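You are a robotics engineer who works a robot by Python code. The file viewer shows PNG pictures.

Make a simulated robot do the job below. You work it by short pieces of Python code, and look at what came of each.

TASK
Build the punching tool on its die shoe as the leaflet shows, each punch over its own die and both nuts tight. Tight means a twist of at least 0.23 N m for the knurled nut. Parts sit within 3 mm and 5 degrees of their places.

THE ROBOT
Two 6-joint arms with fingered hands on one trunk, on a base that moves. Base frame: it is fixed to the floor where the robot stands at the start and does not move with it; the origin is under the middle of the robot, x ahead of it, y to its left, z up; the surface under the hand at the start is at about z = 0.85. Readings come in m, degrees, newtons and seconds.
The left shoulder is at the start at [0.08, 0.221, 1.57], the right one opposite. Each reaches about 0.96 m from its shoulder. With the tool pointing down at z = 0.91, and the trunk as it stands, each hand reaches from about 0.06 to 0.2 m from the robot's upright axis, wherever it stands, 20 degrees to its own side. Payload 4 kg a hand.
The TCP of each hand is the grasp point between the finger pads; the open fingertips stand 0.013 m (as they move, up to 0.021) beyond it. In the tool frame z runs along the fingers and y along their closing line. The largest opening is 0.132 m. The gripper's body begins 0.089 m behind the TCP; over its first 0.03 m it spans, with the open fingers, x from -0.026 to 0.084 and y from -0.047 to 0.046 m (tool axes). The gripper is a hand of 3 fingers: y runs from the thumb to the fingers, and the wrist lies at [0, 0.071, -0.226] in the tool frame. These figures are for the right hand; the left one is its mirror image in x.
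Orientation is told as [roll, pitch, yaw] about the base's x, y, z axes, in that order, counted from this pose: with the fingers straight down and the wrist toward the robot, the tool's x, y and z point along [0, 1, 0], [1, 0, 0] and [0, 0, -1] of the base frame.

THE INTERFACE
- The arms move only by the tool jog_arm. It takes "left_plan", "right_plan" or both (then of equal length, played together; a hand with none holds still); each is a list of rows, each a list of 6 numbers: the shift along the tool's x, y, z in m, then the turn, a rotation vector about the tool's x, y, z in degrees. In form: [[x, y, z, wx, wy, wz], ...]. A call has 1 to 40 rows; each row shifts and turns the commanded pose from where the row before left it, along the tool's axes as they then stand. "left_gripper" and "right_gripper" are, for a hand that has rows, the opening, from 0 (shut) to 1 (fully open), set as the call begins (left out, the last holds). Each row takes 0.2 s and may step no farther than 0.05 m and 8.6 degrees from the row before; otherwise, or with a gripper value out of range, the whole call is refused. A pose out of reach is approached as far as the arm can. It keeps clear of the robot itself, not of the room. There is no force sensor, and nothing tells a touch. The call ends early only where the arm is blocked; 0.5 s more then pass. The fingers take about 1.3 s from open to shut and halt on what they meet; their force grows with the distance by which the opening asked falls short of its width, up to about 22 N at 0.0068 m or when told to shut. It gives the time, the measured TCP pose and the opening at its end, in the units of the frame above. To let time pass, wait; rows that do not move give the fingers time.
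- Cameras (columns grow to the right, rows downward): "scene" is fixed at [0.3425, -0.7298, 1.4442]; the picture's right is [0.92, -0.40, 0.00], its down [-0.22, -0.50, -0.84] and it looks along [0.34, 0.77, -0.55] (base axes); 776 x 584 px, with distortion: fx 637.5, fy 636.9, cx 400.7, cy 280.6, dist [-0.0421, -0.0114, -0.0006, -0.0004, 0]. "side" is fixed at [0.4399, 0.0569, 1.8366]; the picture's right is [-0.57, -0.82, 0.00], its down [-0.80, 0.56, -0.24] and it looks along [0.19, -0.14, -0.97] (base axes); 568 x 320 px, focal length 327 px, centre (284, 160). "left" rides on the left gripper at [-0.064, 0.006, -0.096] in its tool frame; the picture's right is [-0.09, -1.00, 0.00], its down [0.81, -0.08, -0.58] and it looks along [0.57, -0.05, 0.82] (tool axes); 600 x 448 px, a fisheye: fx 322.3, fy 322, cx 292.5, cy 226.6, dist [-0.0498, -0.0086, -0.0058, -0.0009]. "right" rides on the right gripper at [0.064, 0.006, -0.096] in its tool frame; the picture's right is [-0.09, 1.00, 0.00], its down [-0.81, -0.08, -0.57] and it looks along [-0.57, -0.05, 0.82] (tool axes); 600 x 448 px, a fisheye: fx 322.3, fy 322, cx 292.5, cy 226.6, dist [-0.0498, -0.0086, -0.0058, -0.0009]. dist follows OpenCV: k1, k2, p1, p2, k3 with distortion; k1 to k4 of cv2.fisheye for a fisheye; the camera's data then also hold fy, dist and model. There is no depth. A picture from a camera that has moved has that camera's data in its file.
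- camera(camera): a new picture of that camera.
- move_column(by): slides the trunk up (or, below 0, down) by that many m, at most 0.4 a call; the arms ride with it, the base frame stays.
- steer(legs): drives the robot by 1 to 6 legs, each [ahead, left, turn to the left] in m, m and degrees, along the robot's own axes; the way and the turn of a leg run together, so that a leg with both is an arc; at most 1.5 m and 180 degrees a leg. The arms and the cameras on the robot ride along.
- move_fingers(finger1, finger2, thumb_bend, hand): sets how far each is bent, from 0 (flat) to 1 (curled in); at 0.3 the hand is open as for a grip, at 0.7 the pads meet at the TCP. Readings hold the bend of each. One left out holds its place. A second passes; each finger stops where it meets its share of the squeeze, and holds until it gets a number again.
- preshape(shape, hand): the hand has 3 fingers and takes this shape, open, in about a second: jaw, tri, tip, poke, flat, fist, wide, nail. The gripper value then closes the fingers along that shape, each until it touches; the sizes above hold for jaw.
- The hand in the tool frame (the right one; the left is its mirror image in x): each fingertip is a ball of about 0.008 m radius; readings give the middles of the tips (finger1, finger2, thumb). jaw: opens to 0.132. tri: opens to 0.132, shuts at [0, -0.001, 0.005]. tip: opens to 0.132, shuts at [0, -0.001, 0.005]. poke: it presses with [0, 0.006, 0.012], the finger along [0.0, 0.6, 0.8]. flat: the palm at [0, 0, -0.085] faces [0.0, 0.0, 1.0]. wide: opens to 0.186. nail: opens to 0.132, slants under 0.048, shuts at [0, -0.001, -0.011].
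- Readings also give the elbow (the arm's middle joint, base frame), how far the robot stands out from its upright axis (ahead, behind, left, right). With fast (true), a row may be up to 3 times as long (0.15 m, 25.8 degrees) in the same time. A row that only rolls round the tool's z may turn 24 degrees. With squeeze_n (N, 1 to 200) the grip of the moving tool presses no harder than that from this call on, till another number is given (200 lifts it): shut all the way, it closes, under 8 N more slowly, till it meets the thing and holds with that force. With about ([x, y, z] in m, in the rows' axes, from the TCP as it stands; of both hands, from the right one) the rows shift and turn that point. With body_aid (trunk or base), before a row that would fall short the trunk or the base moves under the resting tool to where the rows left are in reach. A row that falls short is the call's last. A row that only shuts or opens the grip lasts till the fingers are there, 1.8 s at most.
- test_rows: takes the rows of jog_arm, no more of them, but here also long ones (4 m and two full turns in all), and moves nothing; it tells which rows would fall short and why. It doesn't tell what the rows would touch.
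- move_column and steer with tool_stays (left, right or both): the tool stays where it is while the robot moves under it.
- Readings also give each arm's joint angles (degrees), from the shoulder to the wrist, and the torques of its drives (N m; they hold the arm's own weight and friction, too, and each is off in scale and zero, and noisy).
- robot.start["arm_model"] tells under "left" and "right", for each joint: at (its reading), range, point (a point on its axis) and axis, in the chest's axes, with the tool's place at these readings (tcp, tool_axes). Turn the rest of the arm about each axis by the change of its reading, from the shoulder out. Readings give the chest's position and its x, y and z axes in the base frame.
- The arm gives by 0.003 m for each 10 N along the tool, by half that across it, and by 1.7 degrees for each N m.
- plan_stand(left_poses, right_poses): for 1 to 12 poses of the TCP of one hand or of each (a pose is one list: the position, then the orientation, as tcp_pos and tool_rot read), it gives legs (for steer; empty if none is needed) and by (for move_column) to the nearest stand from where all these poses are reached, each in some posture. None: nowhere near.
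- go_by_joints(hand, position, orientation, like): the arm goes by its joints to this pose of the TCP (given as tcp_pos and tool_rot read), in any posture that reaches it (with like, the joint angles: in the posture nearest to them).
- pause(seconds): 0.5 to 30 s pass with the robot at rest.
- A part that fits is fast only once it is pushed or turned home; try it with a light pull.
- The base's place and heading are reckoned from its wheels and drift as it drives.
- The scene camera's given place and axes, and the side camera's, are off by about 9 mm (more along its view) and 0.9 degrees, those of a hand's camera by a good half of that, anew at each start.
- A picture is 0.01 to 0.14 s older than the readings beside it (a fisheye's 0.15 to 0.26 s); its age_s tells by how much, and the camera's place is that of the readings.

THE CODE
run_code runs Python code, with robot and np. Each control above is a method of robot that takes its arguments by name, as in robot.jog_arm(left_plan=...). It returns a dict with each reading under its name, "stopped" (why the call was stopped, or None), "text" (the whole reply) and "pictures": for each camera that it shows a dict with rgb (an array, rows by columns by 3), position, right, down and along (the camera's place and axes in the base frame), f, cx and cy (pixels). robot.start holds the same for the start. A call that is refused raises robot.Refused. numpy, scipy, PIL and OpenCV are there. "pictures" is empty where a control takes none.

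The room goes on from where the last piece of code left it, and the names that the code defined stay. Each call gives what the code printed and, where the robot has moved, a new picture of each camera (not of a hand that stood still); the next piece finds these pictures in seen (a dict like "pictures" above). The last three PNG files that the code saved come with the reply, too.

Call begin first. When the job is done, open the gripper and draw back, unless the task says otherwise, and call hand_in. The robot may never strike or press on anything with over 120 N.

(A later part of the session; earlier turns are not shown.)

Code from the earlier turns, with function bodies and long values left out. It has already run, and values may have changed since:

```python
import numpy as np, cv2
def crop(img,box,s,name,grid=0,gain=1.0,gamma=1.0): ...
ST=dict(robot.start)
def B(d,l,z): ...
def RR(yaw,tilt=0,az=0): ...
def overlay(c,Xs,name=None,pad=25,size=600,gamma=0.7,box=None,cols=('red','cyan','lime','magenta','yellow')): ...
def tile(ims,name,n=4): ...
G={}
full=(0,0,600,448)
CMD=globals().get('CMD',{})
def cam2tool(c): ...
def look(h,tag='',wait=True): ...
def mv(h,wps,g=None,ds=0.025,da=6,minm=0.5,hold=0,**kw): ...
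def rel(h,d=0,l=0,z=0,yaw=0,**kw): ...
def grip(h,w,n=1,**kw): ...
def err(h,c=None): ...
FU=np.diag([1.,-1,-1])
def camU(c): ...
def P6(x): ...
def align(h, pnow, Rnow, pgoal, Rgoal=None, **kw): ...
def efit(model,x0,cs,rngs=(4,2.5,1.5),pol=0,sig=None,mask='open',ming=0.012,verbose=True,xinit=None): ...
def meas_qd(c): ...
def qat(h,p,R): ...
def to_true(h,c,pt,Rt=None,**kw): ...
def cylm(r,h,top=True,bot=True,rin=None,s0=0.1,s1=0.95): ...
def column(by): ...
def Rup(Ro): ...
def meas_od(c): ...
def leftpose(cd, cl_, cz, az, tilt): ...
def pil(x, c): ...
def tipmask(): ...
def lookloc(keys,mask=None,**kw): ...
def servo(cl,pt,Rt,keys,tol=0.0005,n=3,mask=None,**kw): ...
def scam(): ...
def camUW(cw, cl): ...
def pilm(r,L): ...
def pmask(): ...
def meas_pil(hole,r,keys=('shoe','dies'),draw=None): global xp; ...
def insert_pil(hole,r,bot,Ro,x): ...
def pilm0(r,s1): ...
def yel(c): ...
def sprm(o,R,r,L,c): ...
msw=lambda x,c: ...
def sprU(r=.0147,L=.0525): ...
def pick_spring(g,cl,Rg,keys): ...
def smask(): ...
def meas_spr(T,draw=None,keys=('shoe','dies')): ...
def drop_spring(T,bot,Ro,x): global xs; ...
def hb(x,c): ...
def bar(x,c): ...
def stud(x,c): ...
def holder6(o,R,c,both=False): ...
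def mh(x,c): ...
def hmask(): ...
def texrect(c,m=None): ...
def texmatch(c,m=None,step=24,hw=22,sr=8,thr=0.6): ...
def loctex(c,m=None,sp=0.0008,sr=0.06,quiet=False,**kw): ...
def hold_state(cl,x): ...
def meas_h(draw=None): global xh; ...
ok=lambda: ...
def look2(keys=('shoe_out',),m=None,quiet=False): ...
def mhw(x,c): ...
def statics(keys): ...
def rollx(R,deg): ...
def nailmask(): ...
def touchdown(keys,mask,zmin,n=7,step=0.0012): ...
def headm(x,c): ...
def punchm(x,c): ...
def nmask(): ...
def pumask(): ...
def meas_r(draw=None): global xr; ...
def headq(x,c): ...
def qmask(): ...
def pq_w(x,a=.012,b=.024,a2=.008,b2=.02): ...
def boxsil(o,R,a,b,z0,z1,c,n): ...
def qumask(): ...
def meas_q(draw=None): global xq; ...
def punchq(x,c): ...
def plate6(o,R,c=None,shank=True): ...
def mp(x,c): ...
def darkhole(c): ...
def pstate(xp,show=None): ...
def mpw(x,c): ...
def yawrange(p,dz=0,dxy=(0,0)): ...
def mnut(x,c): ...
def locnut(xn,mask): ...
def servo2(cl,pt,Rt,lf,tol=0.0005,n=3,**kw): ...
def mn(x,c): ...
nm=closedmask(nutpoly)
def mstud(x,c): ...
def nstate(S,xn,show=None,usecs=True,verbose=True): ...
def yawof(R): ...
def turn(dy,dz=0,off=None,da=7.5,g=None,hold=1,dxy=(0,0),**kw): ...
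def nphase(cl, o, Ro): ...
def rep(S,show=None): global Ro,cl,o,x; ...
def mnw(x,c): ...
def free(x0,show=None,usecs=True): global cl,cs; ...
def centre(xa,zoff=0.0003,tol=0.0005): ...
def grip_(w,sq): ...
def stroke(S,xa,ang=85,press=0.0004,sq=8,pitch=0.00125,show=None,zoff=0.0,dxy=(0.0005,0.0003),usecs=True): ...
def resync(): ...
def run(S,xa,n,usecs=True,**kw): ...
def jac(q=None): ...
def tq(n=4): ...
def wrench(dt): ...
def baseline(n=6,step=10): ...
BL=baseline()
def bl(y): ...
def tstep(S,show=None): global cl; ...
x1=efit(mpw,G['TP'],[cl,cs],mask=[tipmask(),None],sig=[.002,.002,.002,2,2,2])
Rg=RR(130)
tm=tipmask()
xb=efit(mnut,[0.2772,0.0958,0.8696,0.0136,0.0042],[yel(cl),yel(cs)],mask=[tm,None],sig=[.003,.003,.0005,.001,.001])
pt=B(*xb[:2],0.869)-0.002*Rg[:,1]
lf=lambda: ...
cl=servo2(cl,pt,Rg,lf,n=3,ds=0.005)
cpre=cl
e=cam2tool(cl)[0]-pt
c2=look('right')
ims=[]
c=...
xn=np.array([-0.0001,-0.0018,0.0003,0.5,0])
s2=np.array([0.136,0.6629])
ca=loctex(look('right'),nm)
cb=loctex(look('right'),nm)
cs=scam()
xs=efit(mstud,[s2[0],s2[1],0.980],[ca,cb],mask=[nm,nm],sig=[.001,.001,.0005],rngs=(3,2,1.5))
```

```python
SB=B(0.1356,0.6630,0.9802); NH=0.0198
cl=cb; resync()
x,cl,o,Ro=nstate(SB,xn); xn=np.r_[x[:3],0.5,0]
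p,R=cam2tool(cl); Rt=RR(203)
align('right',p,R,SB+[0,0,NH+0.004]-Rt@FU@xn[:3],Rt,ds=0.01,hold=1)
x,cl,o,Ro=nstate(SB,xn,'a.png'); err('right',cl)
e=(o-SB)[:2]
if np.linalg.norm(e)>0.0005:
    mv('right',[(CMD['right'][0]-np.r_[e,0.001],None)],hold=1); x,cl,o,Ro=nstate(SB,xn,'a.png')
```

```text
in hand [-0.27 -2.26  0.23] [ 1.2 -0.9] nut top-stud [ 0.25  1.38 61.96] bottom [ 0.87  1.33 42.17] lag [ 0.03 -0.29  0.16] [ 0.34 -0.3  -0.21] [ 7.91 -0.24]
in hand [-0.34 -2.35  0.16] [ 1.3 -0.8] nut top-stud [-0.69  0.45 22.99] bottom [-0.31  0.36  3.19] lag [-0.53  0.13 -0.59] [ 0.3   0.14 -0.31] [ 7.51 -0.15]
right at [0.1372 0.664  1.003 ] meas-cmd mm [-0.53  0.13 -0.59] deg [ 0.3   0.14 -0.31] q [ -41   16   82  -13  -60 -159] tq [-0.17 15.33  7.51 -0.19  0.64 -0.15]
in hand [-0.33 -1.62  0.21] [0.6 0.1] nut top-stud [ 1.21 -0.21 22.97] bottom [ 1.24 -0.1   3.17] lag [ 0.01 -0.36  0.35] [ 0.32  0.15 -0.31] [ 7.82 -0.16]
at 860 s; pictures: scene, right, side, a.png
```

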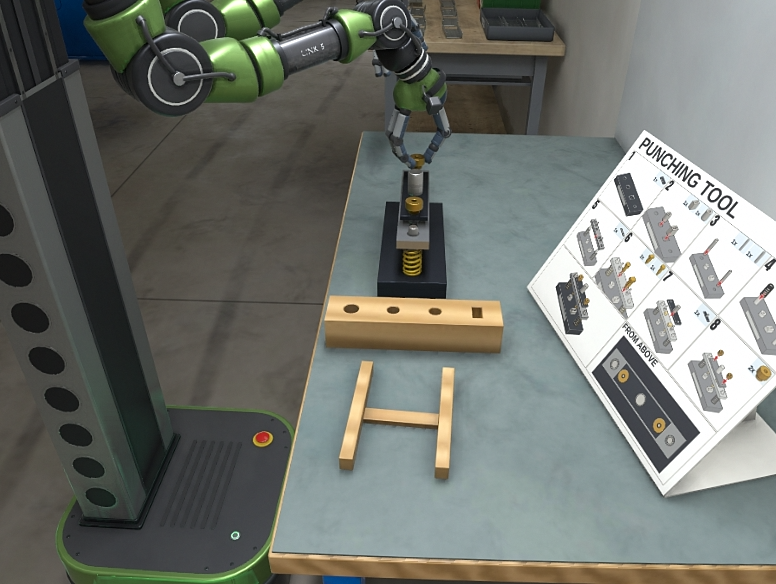

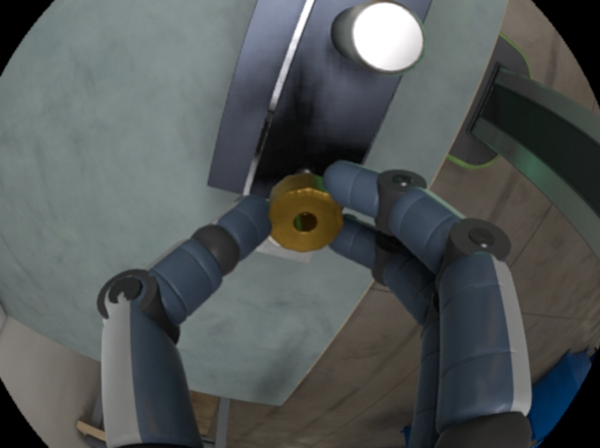

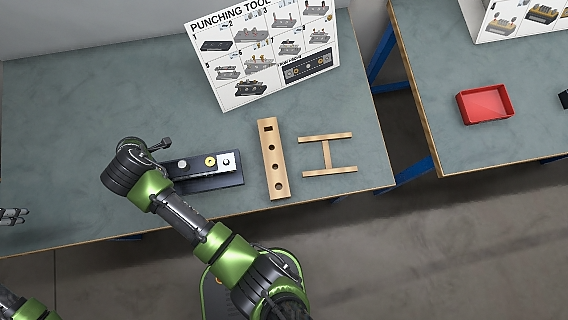

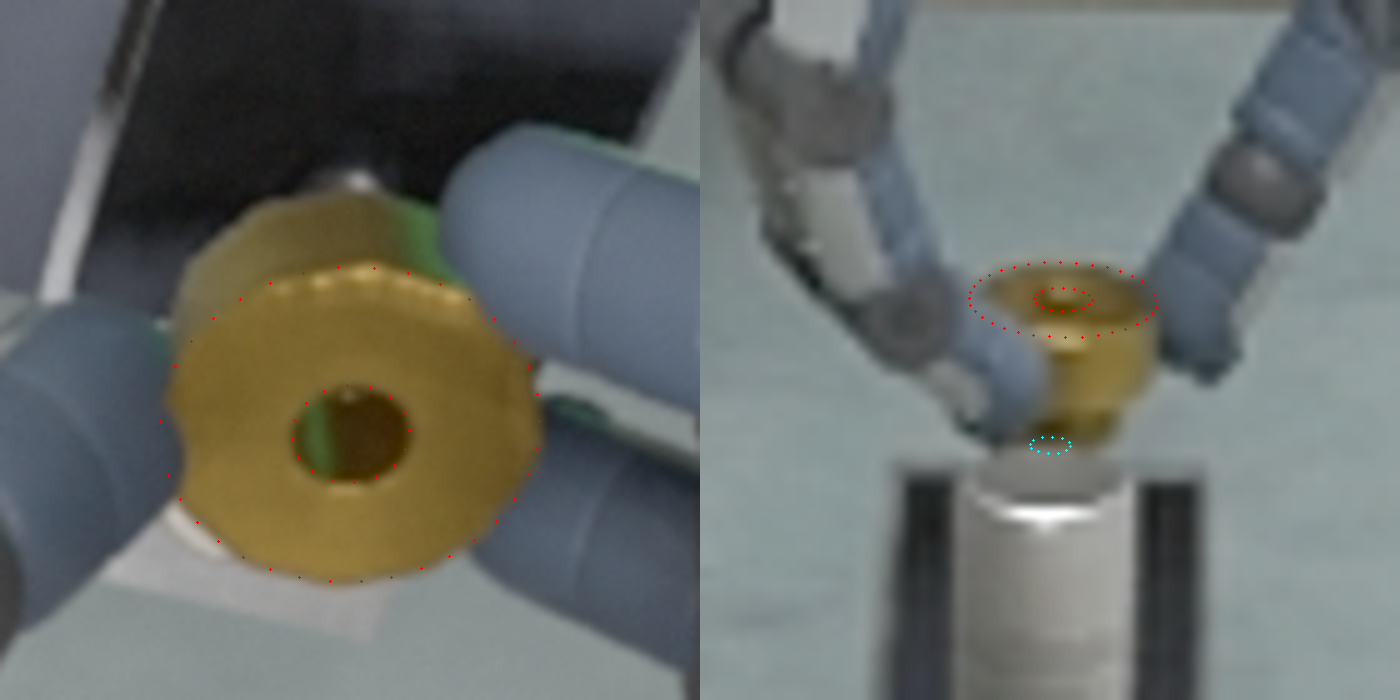

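```python
xn=np.r_[x[:3],0.5,0]; resync()
for k in range(12):
    b=o-SB; e=b[:2]; zb=b[2]-NH
    dz=-0.0012 if (np.linalg.norm(e)<0.0008 or zb>0.002 or zb<-0.002) else 0
    mv('right',[(CMD['right'][0]+np.r_[-0.6*e*(np.linalg.norm(e)>0.0003),dz],None)],hold=1)
    x,cl,o,Ro=nstate(SB,xn,'a.png')
    lag=cam2tool(cl)[0][2]-CMD['right'][0][2]+(x[2]-xn[2])
    if lag>0.0024 or ST['right_joint torques'][3]<5.8: break
```

```text
in hand [-0.33 -1.62  0.13] [ 0.8 -0.1] nut top-stud [-0.04 -0.24 21.8 ] bottom [ 0.07 -0.19  2.  ] lag [-0.52 -0.15  0.11] [ 0.3   0.16 -0.3 ] [ 7.57 -0.13]
in hand [-0.36 -1.66  0.18] [0.8 0.1] nut top-stud [ 0.16 -0.42 20.57] bottom [ 0.25 -0.28  0.77] lag [-0.27 -0.35  0.02] [ 0.36  0.16 -0.29] [ 8.33 -0.16]
in hand [-0.36 -1.64  0.18] [ 0.5 -0. ] nut top-stud [ 0.08  0.63 19.63] bottom [ 0.08  0.67 -0.17] lag [-0.28  0.44  0.28] [ 0.34  0.16 -0.3 ] [ 8.21 -0.22]
in hand [-0.32 -1.63  0.18] [0.7 0.2] nut top-stud [-0.78 -0.25 17.78] bottom [-0.75 -0.1  -2.02] lag [-1.12 -0.03 -0.37] [ 0.27  0.17 -0.32] [ 8.01 -0.05]
in hand [-0.29 -1.67  0.21] [0.5 0.6] nut top-stud [ 0.1  -0.39 16.53] bottom [ 0.01 -0.14 -3.27] lag [-0.68 -0.28 -0.45] [ 0.32  0.19 -0.32] [ 8.62 -0.28]
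in hand [-0.3  -1.67  0.22] [0.4 0.4] nut top-stud [ 0.14 -0.49 14.82] bottom [ 0.07 -0.32 -4.98] lag [-0.57 -0.62 -0.96] [ 0.37  0.17 -0.3 ] [ 7.7  -0.14]
in hand [-0.32 -1.71  0.18] [ 0.4 -0.6] nut top-stud [-0.21  0.23 14.78] bottom [-0.18  0.09 -5.02] lag [-0.8  -0.2   0.23] [ 0.3  0.2 -0.3] [ 9.12 -0.11]
in hand [-0.11 -1.52  0.14] [ 0.1 -0.4] nut top-stud [-0.34 -0.28 13.08] bottom [-0.4  -0.38 -6.72] lag [-1.31 -0.45 -0.22] [ 0.38  0.13 -0.31] [ 8.7 -0.1]
in hand [-0.15 -1.91  0.18] [-0.1 -0. ] nut top-stud [-0.33 -0.22 12.99] bottom [-0.49 -0.24 -6.81] lag [-1.13 -0.44  0.84] [ 0.36  0.12 -0.28] [8.2  0.01]
in hand [-0.31 -2.21  0.2 ] [-0.3  0.2] nut top-stud [-0.2   0.07 12.77] bottom [-0.45  0.08 -7.03] lag [-0.86 -0.31  1.8 ] [ 0.35  0.14 -0.27] [7.44 0.04]
in hand [-0.63 -2.2   0.32] [-0.3  0.5] nut top-stud [-0.44  0.38 12.16] bottom [-0.72  0.53 -7.64] lag [-0.99 -0.3   2.28] [ 0.44  0.05 -0.3 ] [5.78 0.11]
at 871 s; pictures: scene, right, side, a.png
```

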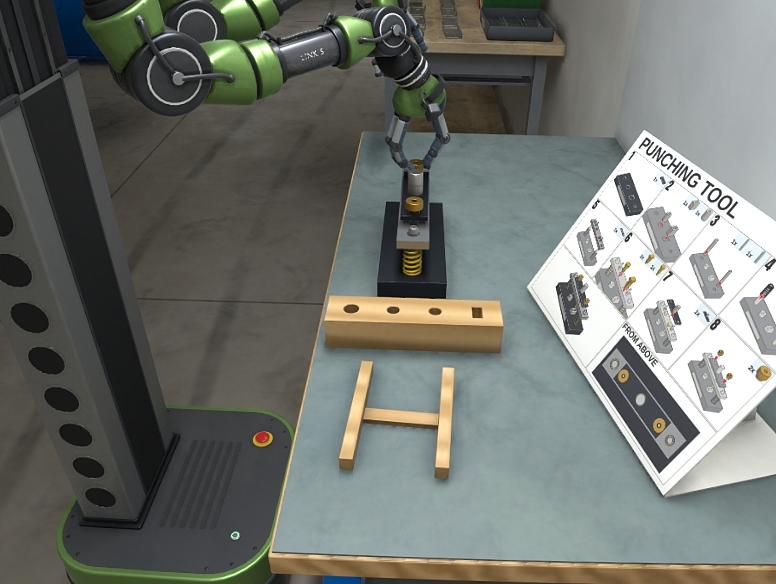

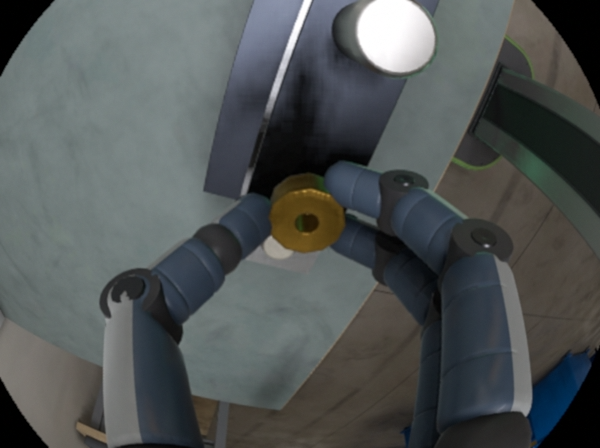

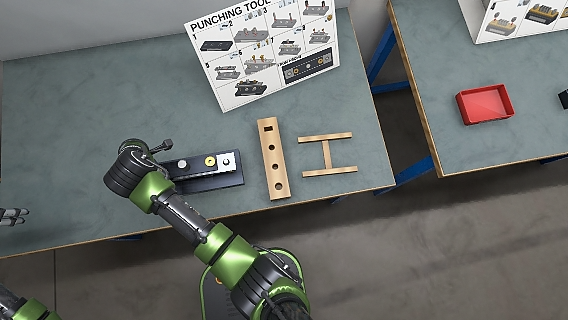

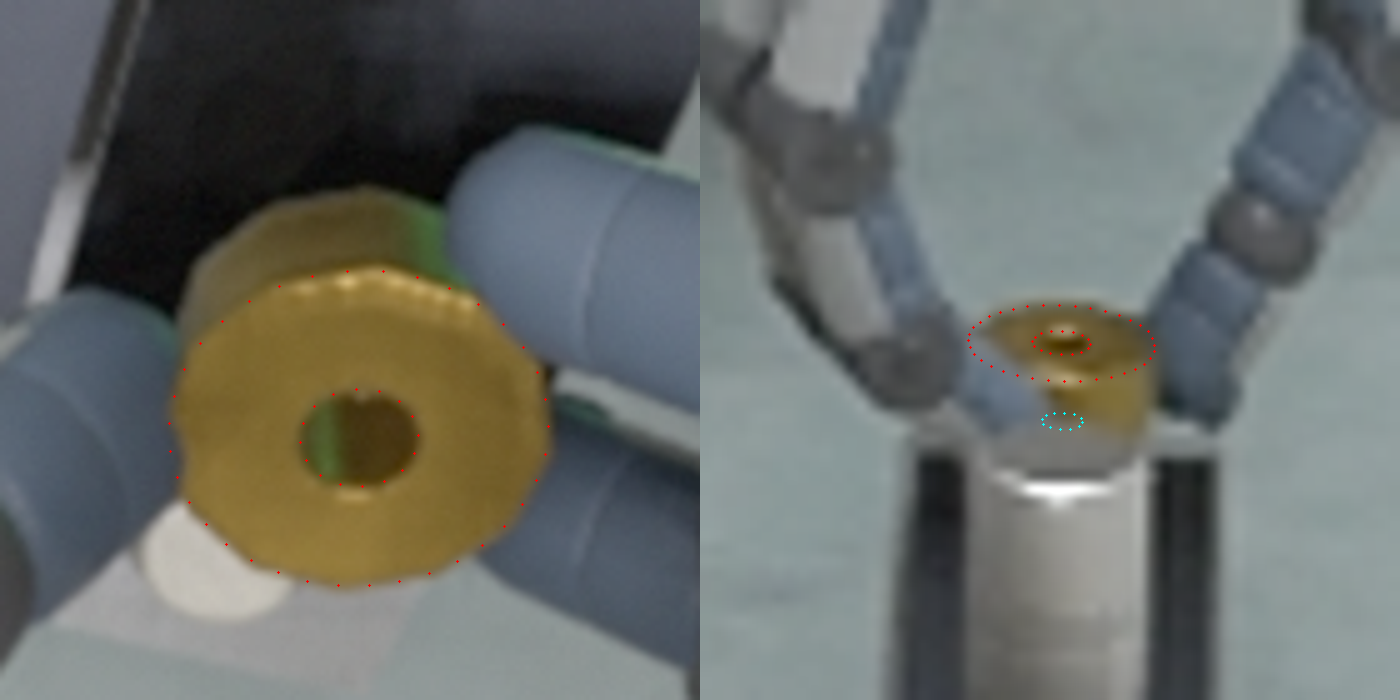

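```python
xn=np.array([0,-0.0021,0.0003,0,0])
rep(SB)
turn(-40,dz=0.0003); rep(SB)
turn(-45); rep(SB)
rel('right',z=0.001,hold=0); grip('right',0.035,1)
turn(85,dz=0.0008); xb=free([0.1356,0.663,0.992],'b.png')
xb=run(SB,xb,3,press=0.0012,dxy=(0,0))
```

```text
in hand [-0.37 -2.6   0.3 ] [-0.8  0.2] nut top-stud [-0.44  0.08 12.37] bottom [-0.85  0.08 -7.43] lag [-0.72 -0.21  2.5 ] [ 0.44  0.05 -0.29] [ 6.07 -0.01]
      yaw 202.92 phase (np.float64(14.0), 0.16) in hand 21.1 [-0.42 13.25  6.07 -0.12  0.97 -0.01]
in hand [-0.29 -2.5   0.32] [-0.   0.4] nut top-stud [-0.15  0.49 12.1 ] bottom [-0.25  0.67 -7.7 ] lag [-0.74 -0.03  1.91] [ 0.2  -0.03 -0.03] [6.27 0.11]
      yaw 163.18 phase (np.float64(6.1), 0.17) in hand 22.9 [-0.77 15.81  6.27 -0.2   0.96  0.11]
in hand [-0.36 -2.4   0.45] [-0.1  0.5] nut top-stud [ 0.33  0.58 11.88] bottom [ 0.45  0.9  -7.91] lag [-0.73  0.01  1.56] [ 0.34 -0.38 -0.13] [6.19 0.11]
      yaw 118.09 phase (np.float64(21.0), 0.17) in hand 22.9 [ 0.33 17.59  6.19 -0.53  0.57  0.11]
grip 0.0352 [0.59, 0.59, 0.59] [[0.0127, 0.026, 0.0048], [-0.0121, 0.0264, 0.0051], [-0.0001, -0.0267, 0.0031]]
nut [135.3  663.1  992.51] phase (np.float64(20.6), 0.16) in hand [-0.31 -3.35  0.96] yaw 202.93 lag [ 0.09  0.15 -0.32] [ 7.6  -0.15]
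in hand [-0.7  -2.3   0.57] [-0.1  1.1] nut top-stud [ 0.35  0.64 11.21] bottom [ 0.66  1.01 -8.58] lag [ 0.11  0.05 -0.18] [ 0.24 -0.31 -0.26] [ 6.49 -0.47]
      yaw 117.96 phase (np.float64(26.2), 0.17) in hand 28.2 [ 0.53 17.27  6.49 -0.64 -0.68 -0.47]
nut [135.27 663.03 992.31] phase (np.float64(26.2), 0.15) in hand [-0.26 -2.39  0.92] yaw 203.15 lag [ 0.33 -0.18 -0.83] [ 7.69 -0.16]
  == slip 0.6 891.4
in hand [ 0.27 -2.05  0.25] [ 0.1 -0.3] nut top-stud [-0.24  0.19 12.31] bottom [-0.37  0.28 -7.49] lag [0.29 0.33 1.44] [ 0.18 -0.24 -0.32] [ 6.71 -0.16]
      yaw 117.89 phase (np.float64(0.8), 0.19) in hand 2.9 [ 1.12 18.58  6.71 -1.21 -0.1  -0.16]
nut [135.2  663.11 991.95] phase (np.float64(1.0), 0.16) in hand [-0.27 -2.27 -1.26] yaw 203.02 lag [ 0.2  -0.11  1.18] [ 8.1  -0.03]
  == slip -0.2 901.3
in hand [-0.13 -1.79  0.46] [0.1 0.6] nut top-stud [ 0.06  0.39 11.35] bottom [ 0.18  0.63 -8.45] lag [0.18 0.5  0.64] [ 0.2  -0.16 -0.06] [ 6.94 -0.13]
      yaw 118.16 phase (np.float64(6.6), 0.16) in hand 8.4 [-0.76 16.54  6.94 -0.46  0.28 -0.13]
nut [135.29 663.14 991.54] phase (np.float64(7.3), 0.2) in hand [ 0.   -3.25  0.37] yaw 203.01 lag [ 1.14  0.48 -0.49] [ 7.61 -0.08]
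  == slip 1.3 911.2
at 911 s; pictures: scene, right, side, b.png, a.png
```

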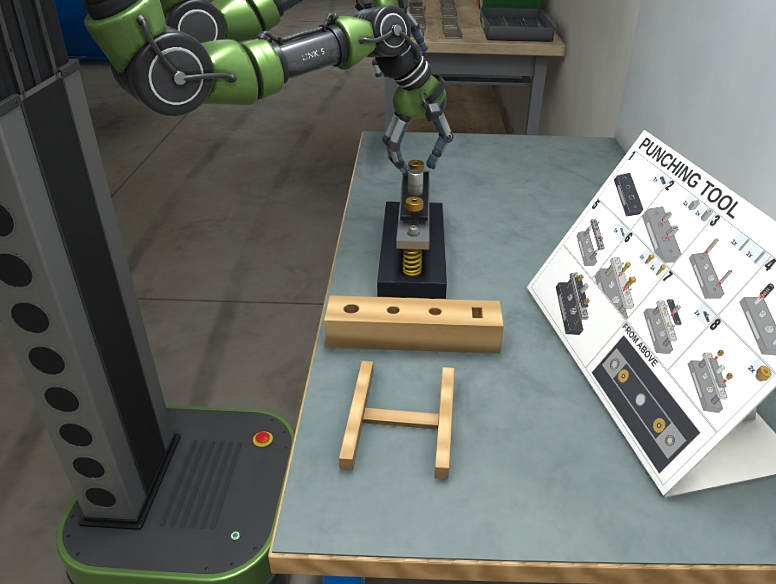

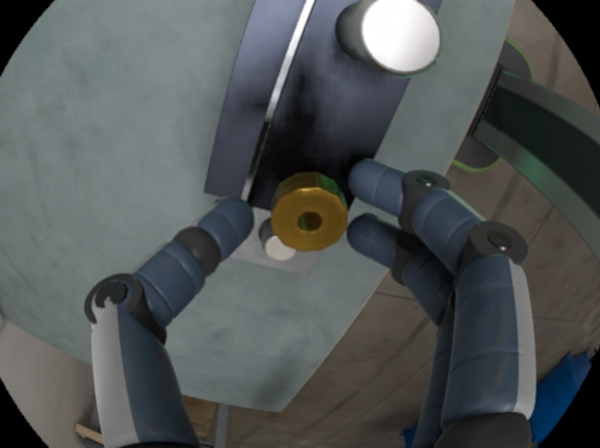

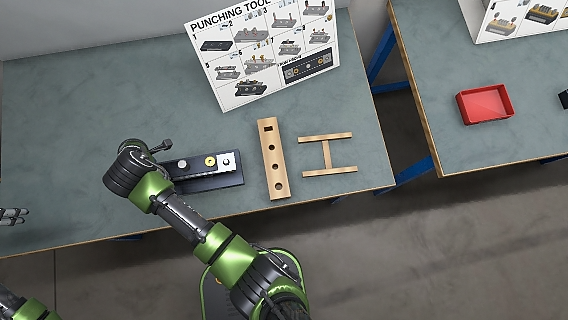

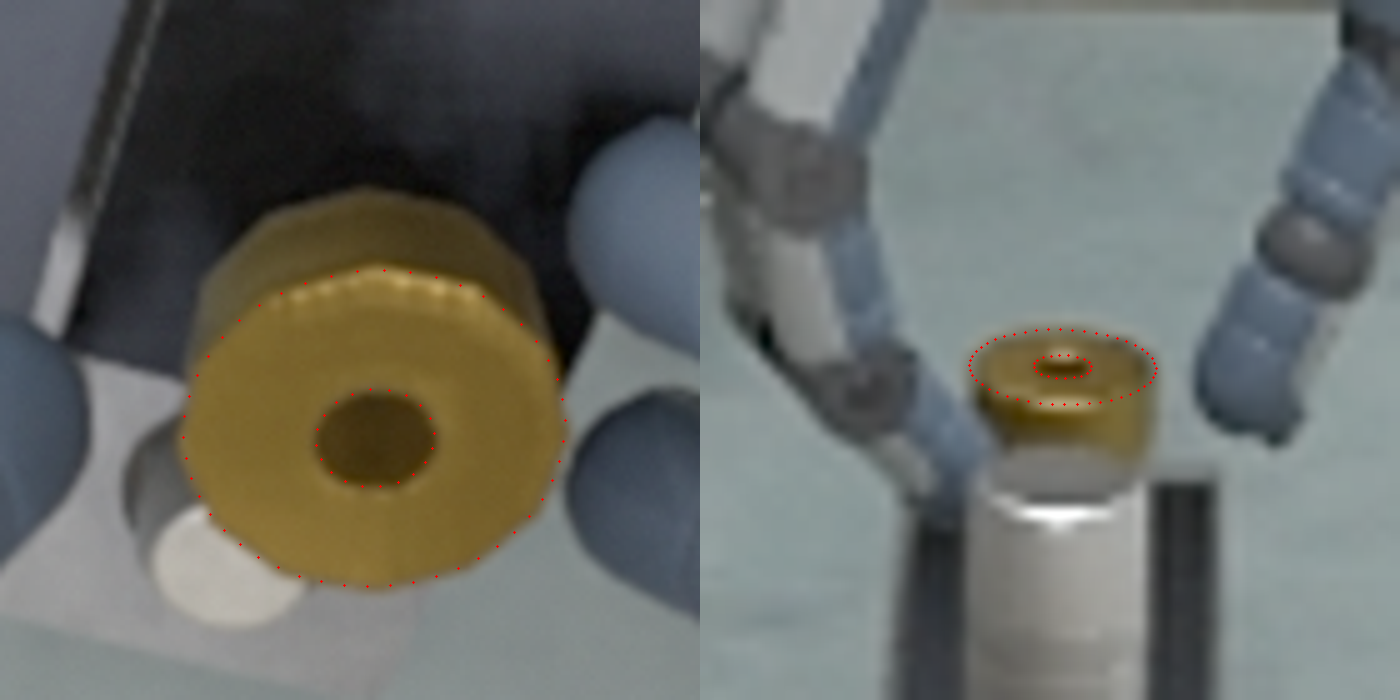

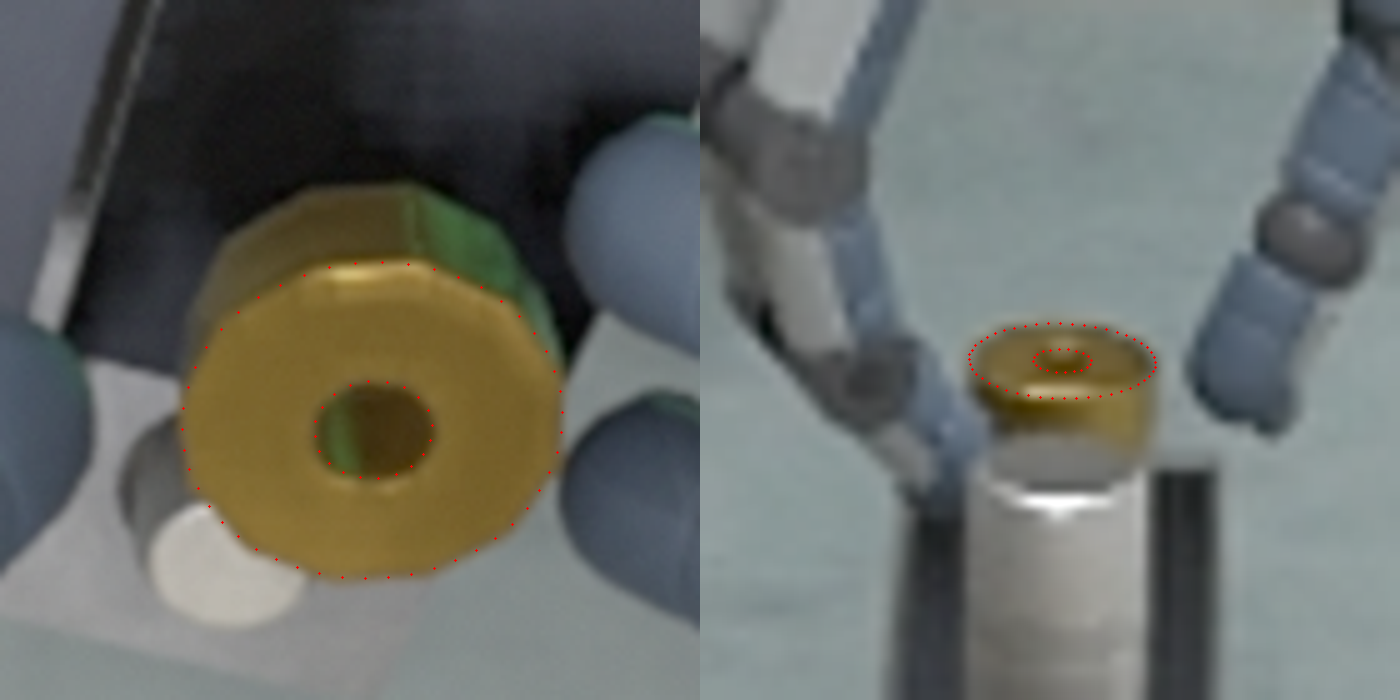

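```python
SB=B(0.1353,0.6631,0.9802)
xb=run(SB,xb,9,dxy=(0,0.0002))
```

```text
in hand [-0.09 -1.6   0.51] [-0.   0.5] nut top-stud [ 0.32  0.25 10.95] bottom [ 0.39  0.51 -8.85] lag [ 0.01  0.41 -0.21] [ 0.28 -0.17  0.04] [ 6.85 -0.31]
      yaw 118.25 phase (np.float64(14.9), 0.18) in hand 16.6 [-1.26 16.1   6.85 -0.18 -0.35 -0.31]
nut [135.29 663.08 991.1 ] phase (np.float64(14.1), 0.15) in hand [-0.84 -2.01 -0.39] yaw 202.93 lag [ 0.25 -0.87  0.26] [ 7.19 -0.1 ]
  == slip 1.8 921.4
in hand [-0.51 -1.65  0.68] [-0.   1.7] nut top-stud [1.11 0.73 9.59] bottom [  1.59   1.13 -10.2 ] lag [ 0.45  0.72 -1.3 ] [ 0.08 -0.31 -0.24] [ 7.1 -0.3]
      yaw 117.97 phase (np.float64(25.3), 0.15) in hand 27.3 [-2.1  19.31  7.1  -0.02 -0.26 -0.3 ]
nut [135.13 663.01 990.88] phase (np.float64(25.7), 0.16) in hand [ 0.61 -2.21  1.31] yaw 203.19 lag [-0.31  0.54 -1.25] [ 7.54 -0.07]
  == slip 6.6 931.5
at 931 s; pictures: scene, side, a.png
```

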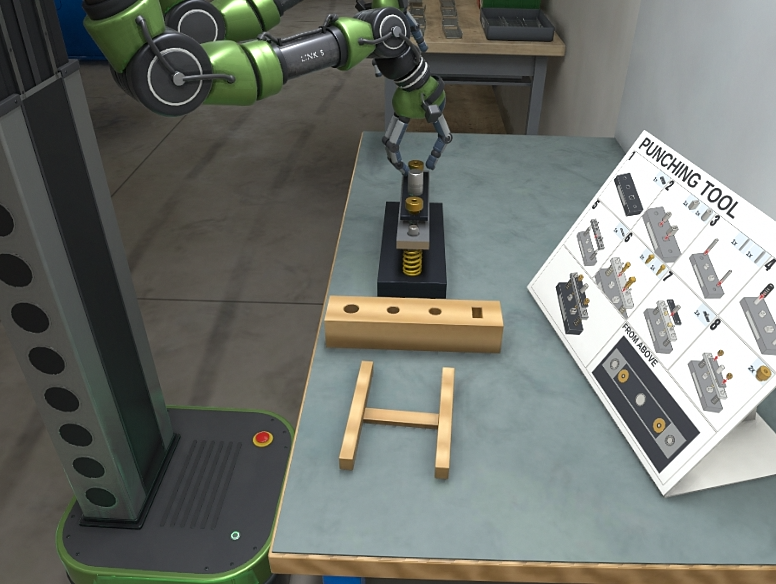

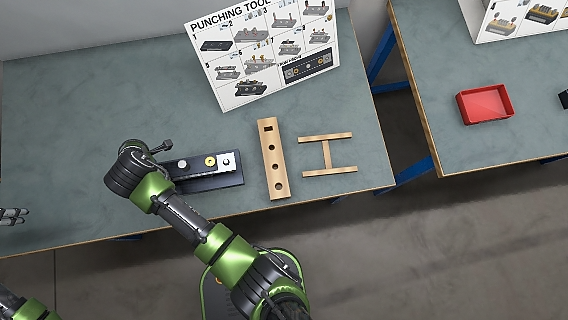

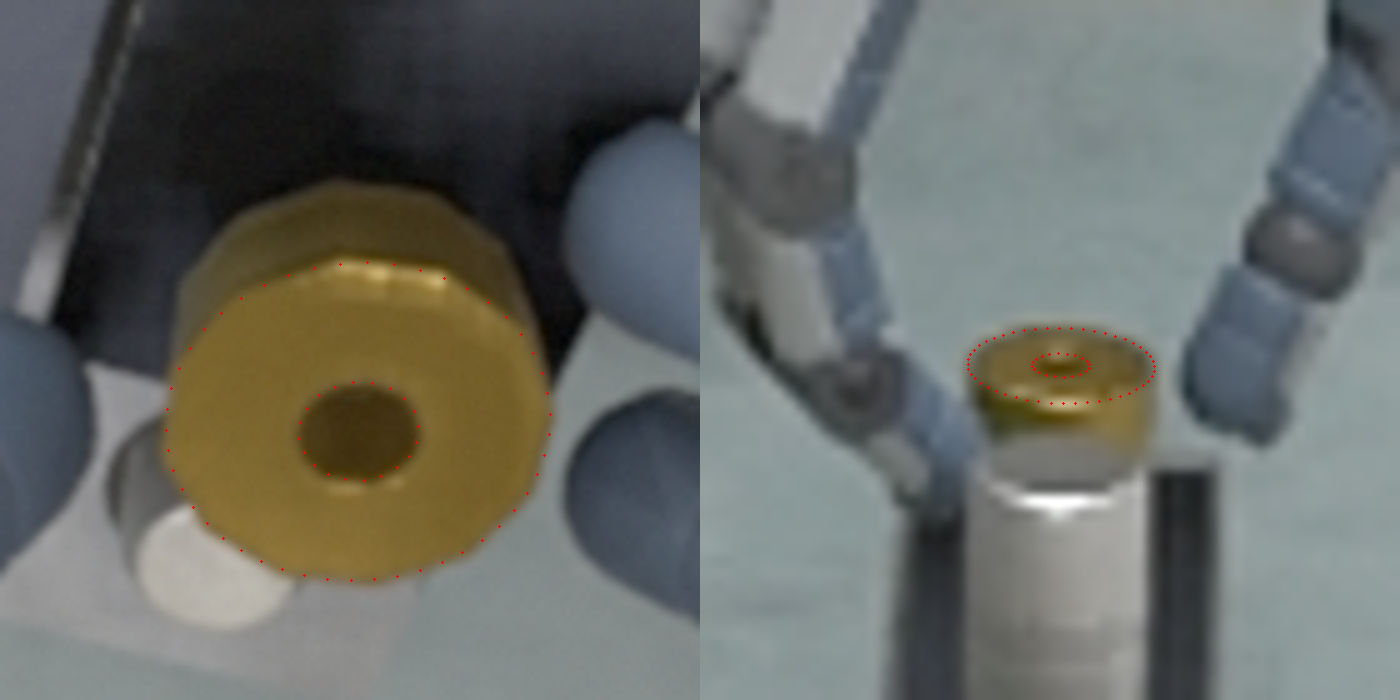

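```python
def run(S,xa,n,usecs=True,**kw):
    ph=nphase(cl,B(*xa),None)[0]
    for k in range(n):
        resync()
        xa=stroke(S,xa,usecs=usecs,show='a.png',**kw); p2=nphase(cl,B(*xa),None)[0]; slip=(p2-ph-5+8)%30-8; ph=p2; print('  == slip %.1f'%slip, ST['time'])
        if slip>10 or slip<-5 or xa[2]<0.9884: break
    return xa
xb=run(SB,xb,10,dxy=(0,0.0002))
```

```text
in hand [-0.5  -2.17  0.39] [-0.2  0.5] nut top-stud [ 0.45  0.5  10.11] bottom [ 0.52  0.83 -9.69] lag [ 0.2   0.09 -0.27] [ 0.26 -0.24 -0.15] [ 6.69 -0.26]
      yaw 118.07 phase (np.float64(3.1), 0.18) in hand 5.0 [-0.97 18.23  6.69 -0.17 -0.18 -0.26]
nut [135.21 663.02 990.57] phase (np.float64(4.3), 0.16) in hand [-0.41 -2.15  0.75] yaw 203.20 lag [ 0.27 -0.35 -0.76] [ 8.22 -0.08]
  == slip 3.6 941.5
in hand [-0.63 -2.39  0.64] [0.2 1.7] nut top-stud [0.7  0.77 9.17] bottom [  1.13   1.13 -10.62] lag [ 0.37  0.1  -1.16] [ 0.17 -0.03  0.02] [7.34 0.05]
      yaw 118.23 phase (np.float64(9.3), 0.17) in hand 11.1 [-0.89 19.7   7.34 -0.48  0.5   0.05]
nut [135.12 662.99 990.4 ] phase (np.float64(9.4), 0.19) in hand [-0.13 -2.97  1.09] yaw 203.13 lag [ 0.77  0.18 -0.97] [ 7.54 -0.1 ]
  == slip 0.1 950.8
in hand [-0.98 -2.13  0.59] [-0.   1.1] nut top-stud [0.35 0.43 9.5 ] bottom [  0.52   0.76 -10.29] lag [-0.33 -0.14 -0.6 ] [ 0.16  0.08 -0.09] [ 5.81 -0.27]
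      yaw 118.12 phase (np.float64(13.6), 0.16) in hand 15.5 [-1.18 16.66  5.81  0.1  -0.1  -0.27]
nut [135.05 663.16 990.09] phase (np.float64(13.2), 0.18) in hand [ 0.05 -2.16  1.15] yaw 203.14 lag [-0.03  0.24 -1.17] [ 7.98 -0.1 ]
  == slip -1.2 960.5
in hand [-0.13 -2.27  0.55] [-0.1  1.1] nut top-stud [0.67 0.43 9.1 ] bottom [  0.86   0.8  -10.69] lag [ 0.87 -0.04 -0.66] [ 0.19 -0.03 -0.13] [ 6.8  -0.22]
      yaw 118.08 phase (np.float64(18.7), 0.16) in hand 20.6 [-1.21 17.93  6.8  -0.18  0.24 -0.22]
nut [135.1  663.05 989.78] phase (np.float64(18.4), 0.14) in hand [-0.19 -2.14  0.8 ] yaw 203.08 lag [ 0.16 -0.28 -0.83] [ 8.4  -0.07]
  == slip 0.2 970.3
in hand [-0.45 -2.39  0.62] [0.2 1.3] nut top-stud [0.51 0.49 8.7 ] bottom [  0.77   0.82 -11.1 ] lag [ 0.43 -0.12 -0.81] [ 0.25  0.11 -0.24] [ 7.72 -0.28]
      yaw 117.97 phase (np.float64(24.8), 0.16) in hand 26.8 [-1.18 18.6   7.72 -0.15 -0.22 -0.28]
nut [135.08 663.13 989.43] phase (np.float64(24.8), 0.14) in hand [-0.61 -2.91  0.34] yaw 203.18 lag [ 0.96 -0.15 -0.39] [ 8.23 -0.03]
  == slip 1.4 980.1
in hand [-0.75 -2.44  0.69] [-0.1  1.4] nut top-stud [0.54 0.71 8.13] bottom [  0.92   1.02 -11.66] lag [ 0.27 -0.18 -1.08] [-0.06 -0.29  0.01] [ 7.93 -0.02]
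      yaw 118.22 phase (np.float64(2.7), 0.17) in hand 4.5 [-0.79 19.67  7.93 -0.45  0.44 -0.02]
nut [134.98 663.16 989.27] phase (np.float64(3.6), 0.18) in hand [-0.42 -2.72  1.12] yaw 203.17 lag [ 0.63 -0.12 -1.  ] [ 8.13 -0.16]
  == slip 3.8 990.2
in hand [-0.7  -1.47  0.64] [0.1 1.5] nut top-stud [0.7  0.63 7.77] bottom [  1.1    1.   -12.02] lag [ 0.1   0.6  -1.24] [ 0.21 -0.14 -0.19] [ 7.31 -0.2 ]
      yaw 118.03 phase (np.float64(12.1), 0.17) in hand 14.1 [-0.81 19.93  7.31 -0.58  0.17 -0.2 ]
nut [135.08 663.1  988.94] phase (np.float64(11.6), 0.17) in hand [ 0.07 -2.25  1.22] yaw 203.18 lag [ 0.21  0.05 -1.24] [ 7.67 -0.11]
  == slip 3.0 1000.0
in hand [-0.55 -1.75  0.46] [-0.   0.6] nut top-stud [0.37 0.42 8.08] bottom [  0.5    0.73 -11.72] lag [-0.08  0.28 -0.44] [ 0.33 -0.26 -0.26] [ 6.39 -0.33]
      yaw 117.95 phase (np.float64(20.8), 0.15) in hand 22.8 [-0.78 17.36  6.39  0.07 -0.38 -0.33]
nut [135.07 663.07 988.6 ] phase (np.float64(20.3), 0.15) in hand [-0.2  -1.77  0.86] yaw 202.99 lag [-0.24 -0.35 -0.92] [ 8.43 -0.11]
  == slip 3.7 1009.9
in hand [-0.52 -1.66  0.54] [-0.1  1.1] nut top-stud [0.54 0.62 7.45] bottom [  0.8    1.04 -12.34] lag [ 0.1   0.61 -0.79] [ 0.35 -0.23 -0.08] [7.27 0.  ]
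      yaw 118.13 phase (np.float64(25.9), 0.17) in hand 27.8 [-0.88 20.19  7.27 -0.64  0.25  0.  ]
nut [135.05 663.12 988.36] phase (np.float64(26.5), 0.15) in hand [-0.42 -2.61  1.59] yaw 203.10 lag [ 0.61 -0.14 -1.52] [ 7.99 -0.23]
  == slip 1.2 1019.6
at 1020 s; pictures: scene, side, a.png
```

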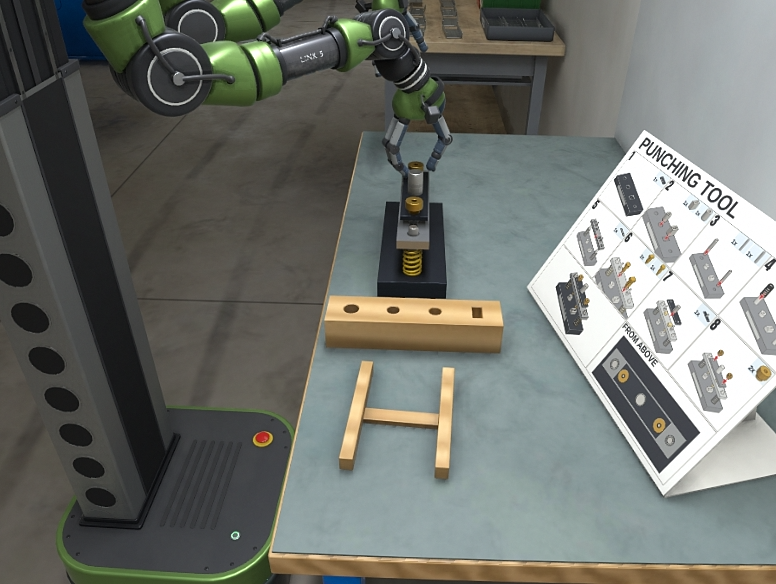

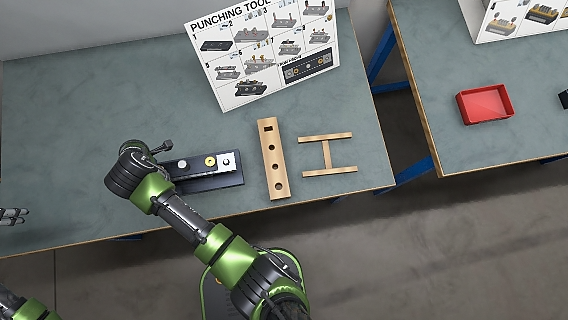

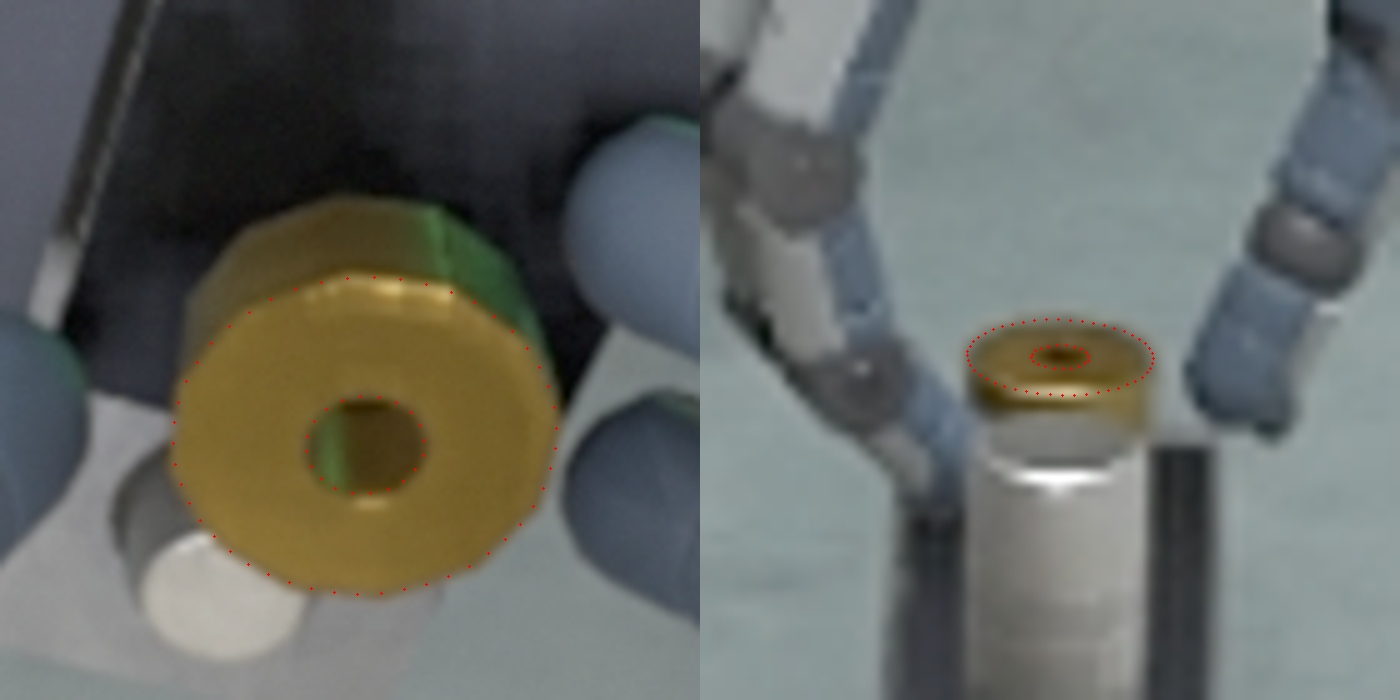

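```python
BLA=BL
resync(); centre(xb,0.0)
BL=baseline(n=7,step=12); BLB=BL
xb=free(xb)
def tighten(S,xa,n,step,lim=0.45):
    resync(); centre(xa,0.0006)
    grip_(0.0,8); grip_(0.0,200); rel('right',z=-0.0006)
    tot=0
    for k in range(n):
        turn(-step,hold=0,dz=-0.00125*step/360); tot+=step; w,ph=tstep(S,'a.png')
        if w[5]>lim: break
    grip('right',0.036,1)
    turn(tot,hold=1,dz=0.0006); return free(xa)
xb=tighten(SB,xb,7,12)
```

```text
[[191.21  -0.12  15.25   7.85  -0.4    0.57  -0.17]
 [179.21  -0.02  15.34   7.56  -0.44   0.47  -0.15]
 [167.21  -0.32  16.26   7.58  -0.5    0.39  -0.19]
 [155.21  -0.07  16.9    7.04  -0.61   0.27  -0.13]
 [143.21   0.03  17.42   6.99  -0.65   0.15  -0.18]
 [131.21   0.02  18.23   7.1   -0.59   0.1   -0.16]
 [119.21  -0.41  18.38   7.2   -0.54   0.06  -0.13]]
nut [134.99 663.17 988.1 ] phase (np.float64(25.9), 0.17) in hand [-0.56 -2.35 -0.97] yaw 203.00 lag [ 0.39 -0.37  0.71] [ 8.25 -0.24]
cmd 191.2 yawlag -0.11 phase 13.0  Mz 0.01  F [-1.   0.3 -0.7] dT [0.19 0.09 0.09] nut [-0.3 -3.2  0.6] w 0.0179
cmd 179.2 yawlag -0.17 phase 0.7  Mz -0.03  F [-1.2  2.5 -0.9] dT [ 0.55 -0.1   0.09] nut [-0.2 -3.   0.6] w 0.0176
cmd 167.2 yawlag -0.21 phase 17.8  Mz 0.09  F [-3.5  1.6 -0.6] dT [0.68 0.48 0.39] nut [ 0.  -2.9  0.6] w 0.0175
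cmd 155.2 yawlag -0.15 phase 5.8  Mz 0.03  F [-0.4  2.6 -0.7] dT [ 0.55 -0.1   0.06] nut [-0.2 -2.8  0.6] w 0.0175
cmd 143.2 yawlag -0.04 phase 24.1  Mz 0.06  F [ 0.5  2.5 -1.1] dT [ 0.45 -0.21 -0.  ] nut [-0.2 -2.8  0.6] w 0.0175
cmd 131.2 yawlag -0.08 phase 11.9  Mz 0.04  F [-0.1  3.8 -0. ] dT [0.86 0.06 0.04] nut [-0.2 -2.7  0.6] w 0.0175
cmd 119.2 yawlag -0.20 phase 29.8  Mz 0.03  F [ 0.7  4.4 -3. ] dT [ 0.84  0.04 -0.04] nut [-0.1 -2.5  0.6] w 0.0175
grip 0.0362 [0.59, 0.59, 0.59] [[0.0121, 0.0259, 0.0048], [-0.012, 0.0261, 0.0048], [0.0001, -0.0282, 0.0044]]
nut [134.6  663.24 987.93] phase (np.float64(0.6), 0.18) in hand [ 1.73 -4.    0.24] yaw 202.90 lag [0.69 2.4  0.47] [ 7.79 -0.04]
at 1072 s; pictures: scene, side, a.png
```

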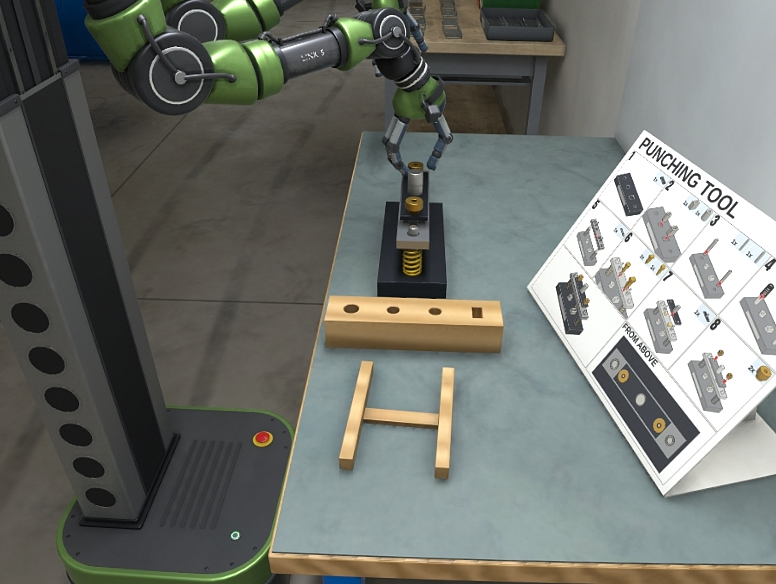

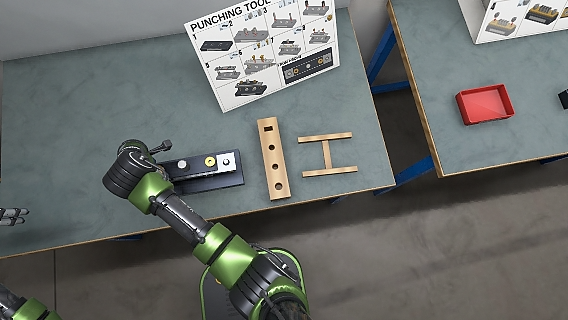

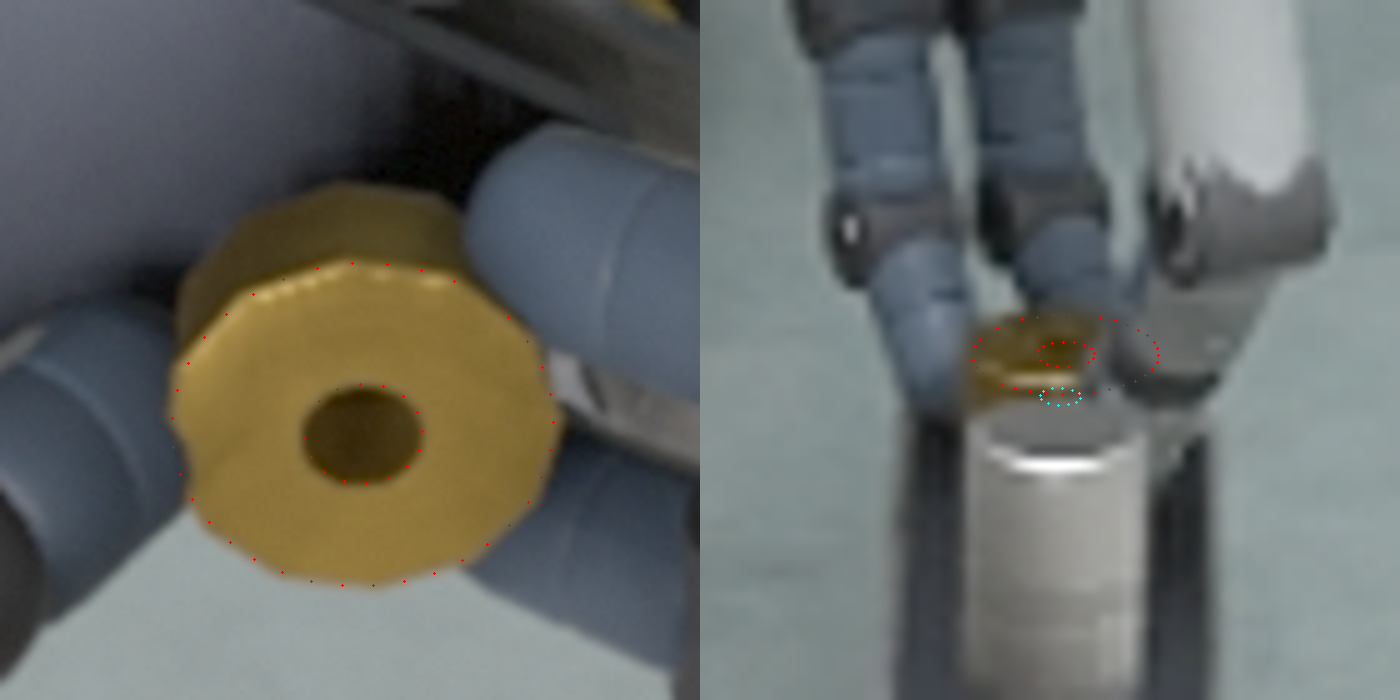

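```python
resync(); centre(xb,0.0); xb=free(xb)
xb=tighten(SB,xb,8,10.5)
```

```text
nut [134.64 663.5  987.82] phase (np.float64(0.8), 0.16) in hand [-0.19 -1.91  0.33] yaw 202.85 lag [-0.06  0.   -0.44] [ 7.64 -0.14]
cmd 192.7 yawlag -0.38 phase 17.8  Mz 0.06  F [ 2.8 -0.1 -1.7] dT [-0.65 -0.26 -0.21] nut [-0.5 -2.4  0.5] w 0.0192
cmd 182.2 yawlag -0.38 phase 6.6  Mz 0.07  F [ 2.4 -0.3 -1.1] dT [-0.54 -0.31 -0.17] nut [-0.5 -2.4  0.5] w 0.0192
cmd 171.7 yawlag 0.10 phase 26.5  Mz -0.04  F [ 0.9 -0.9 -0.8] dT [-0.33  0.01 -0.11] nut [-0.4 -2.3  0.5] w 0.0192
cmd 161.2 yawlag -0.26 phase 15.1  Mz 0.04  F [ 1.   2.1 -0.4] dT [ 0.24 -0.4  -0.07] nut [-0.5 -1.7  0.6] w 0.0199
cmd 150.7 yawlag -0.32 phase 4.1  Mz -0.02  F [ 0.9 -1.2 -3.3] dT [-0.55 -0.06 -0.09] nut [-0.4 -1.9  0.5] w 0.0199
cmd 140.2 yawlag -0.48 phase 23.5  Mz 0.04  F [ 1.9 -2.9 -0.6] dT [-0.73 -0.41 -0.14] nut [-0.6 -2.1  0.6] w 0.02
cmd 129.7 yawlag -0.37 phase 13.5  Mz 0.02  F [ 3.7 -1.4 -1.2] dT [-0.29 -0.87 -0.33] nut [-0.8 -2.1  0.6] w 0.02
cmd 119.2 yawlag -0.37 phase 3.0  Mz 0.13  F [ 3.3 -1.4 -0.7] dT [-0.11 -0.88 -0.2 ] nut [-0.8 -2.   0.6] w 0.0197
grip 0.0366 [0.59, 0.59, 0.59] [[0.012, 0.0258, 0.0048], [-0.0121, 0.0267, 0.0048], [0.0002, -0.0272, 0.0043]]
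nut [134.51 663.42 987.39] phase (np.float64(3.1), 0.17) in hand [-0.67 -2.9  -1.37] yaw 203.07 lag [ 0.97 -0.11  1.58] [ 7.55 -0.09]
at 1104 s; pictures: scene, side, a.png
```

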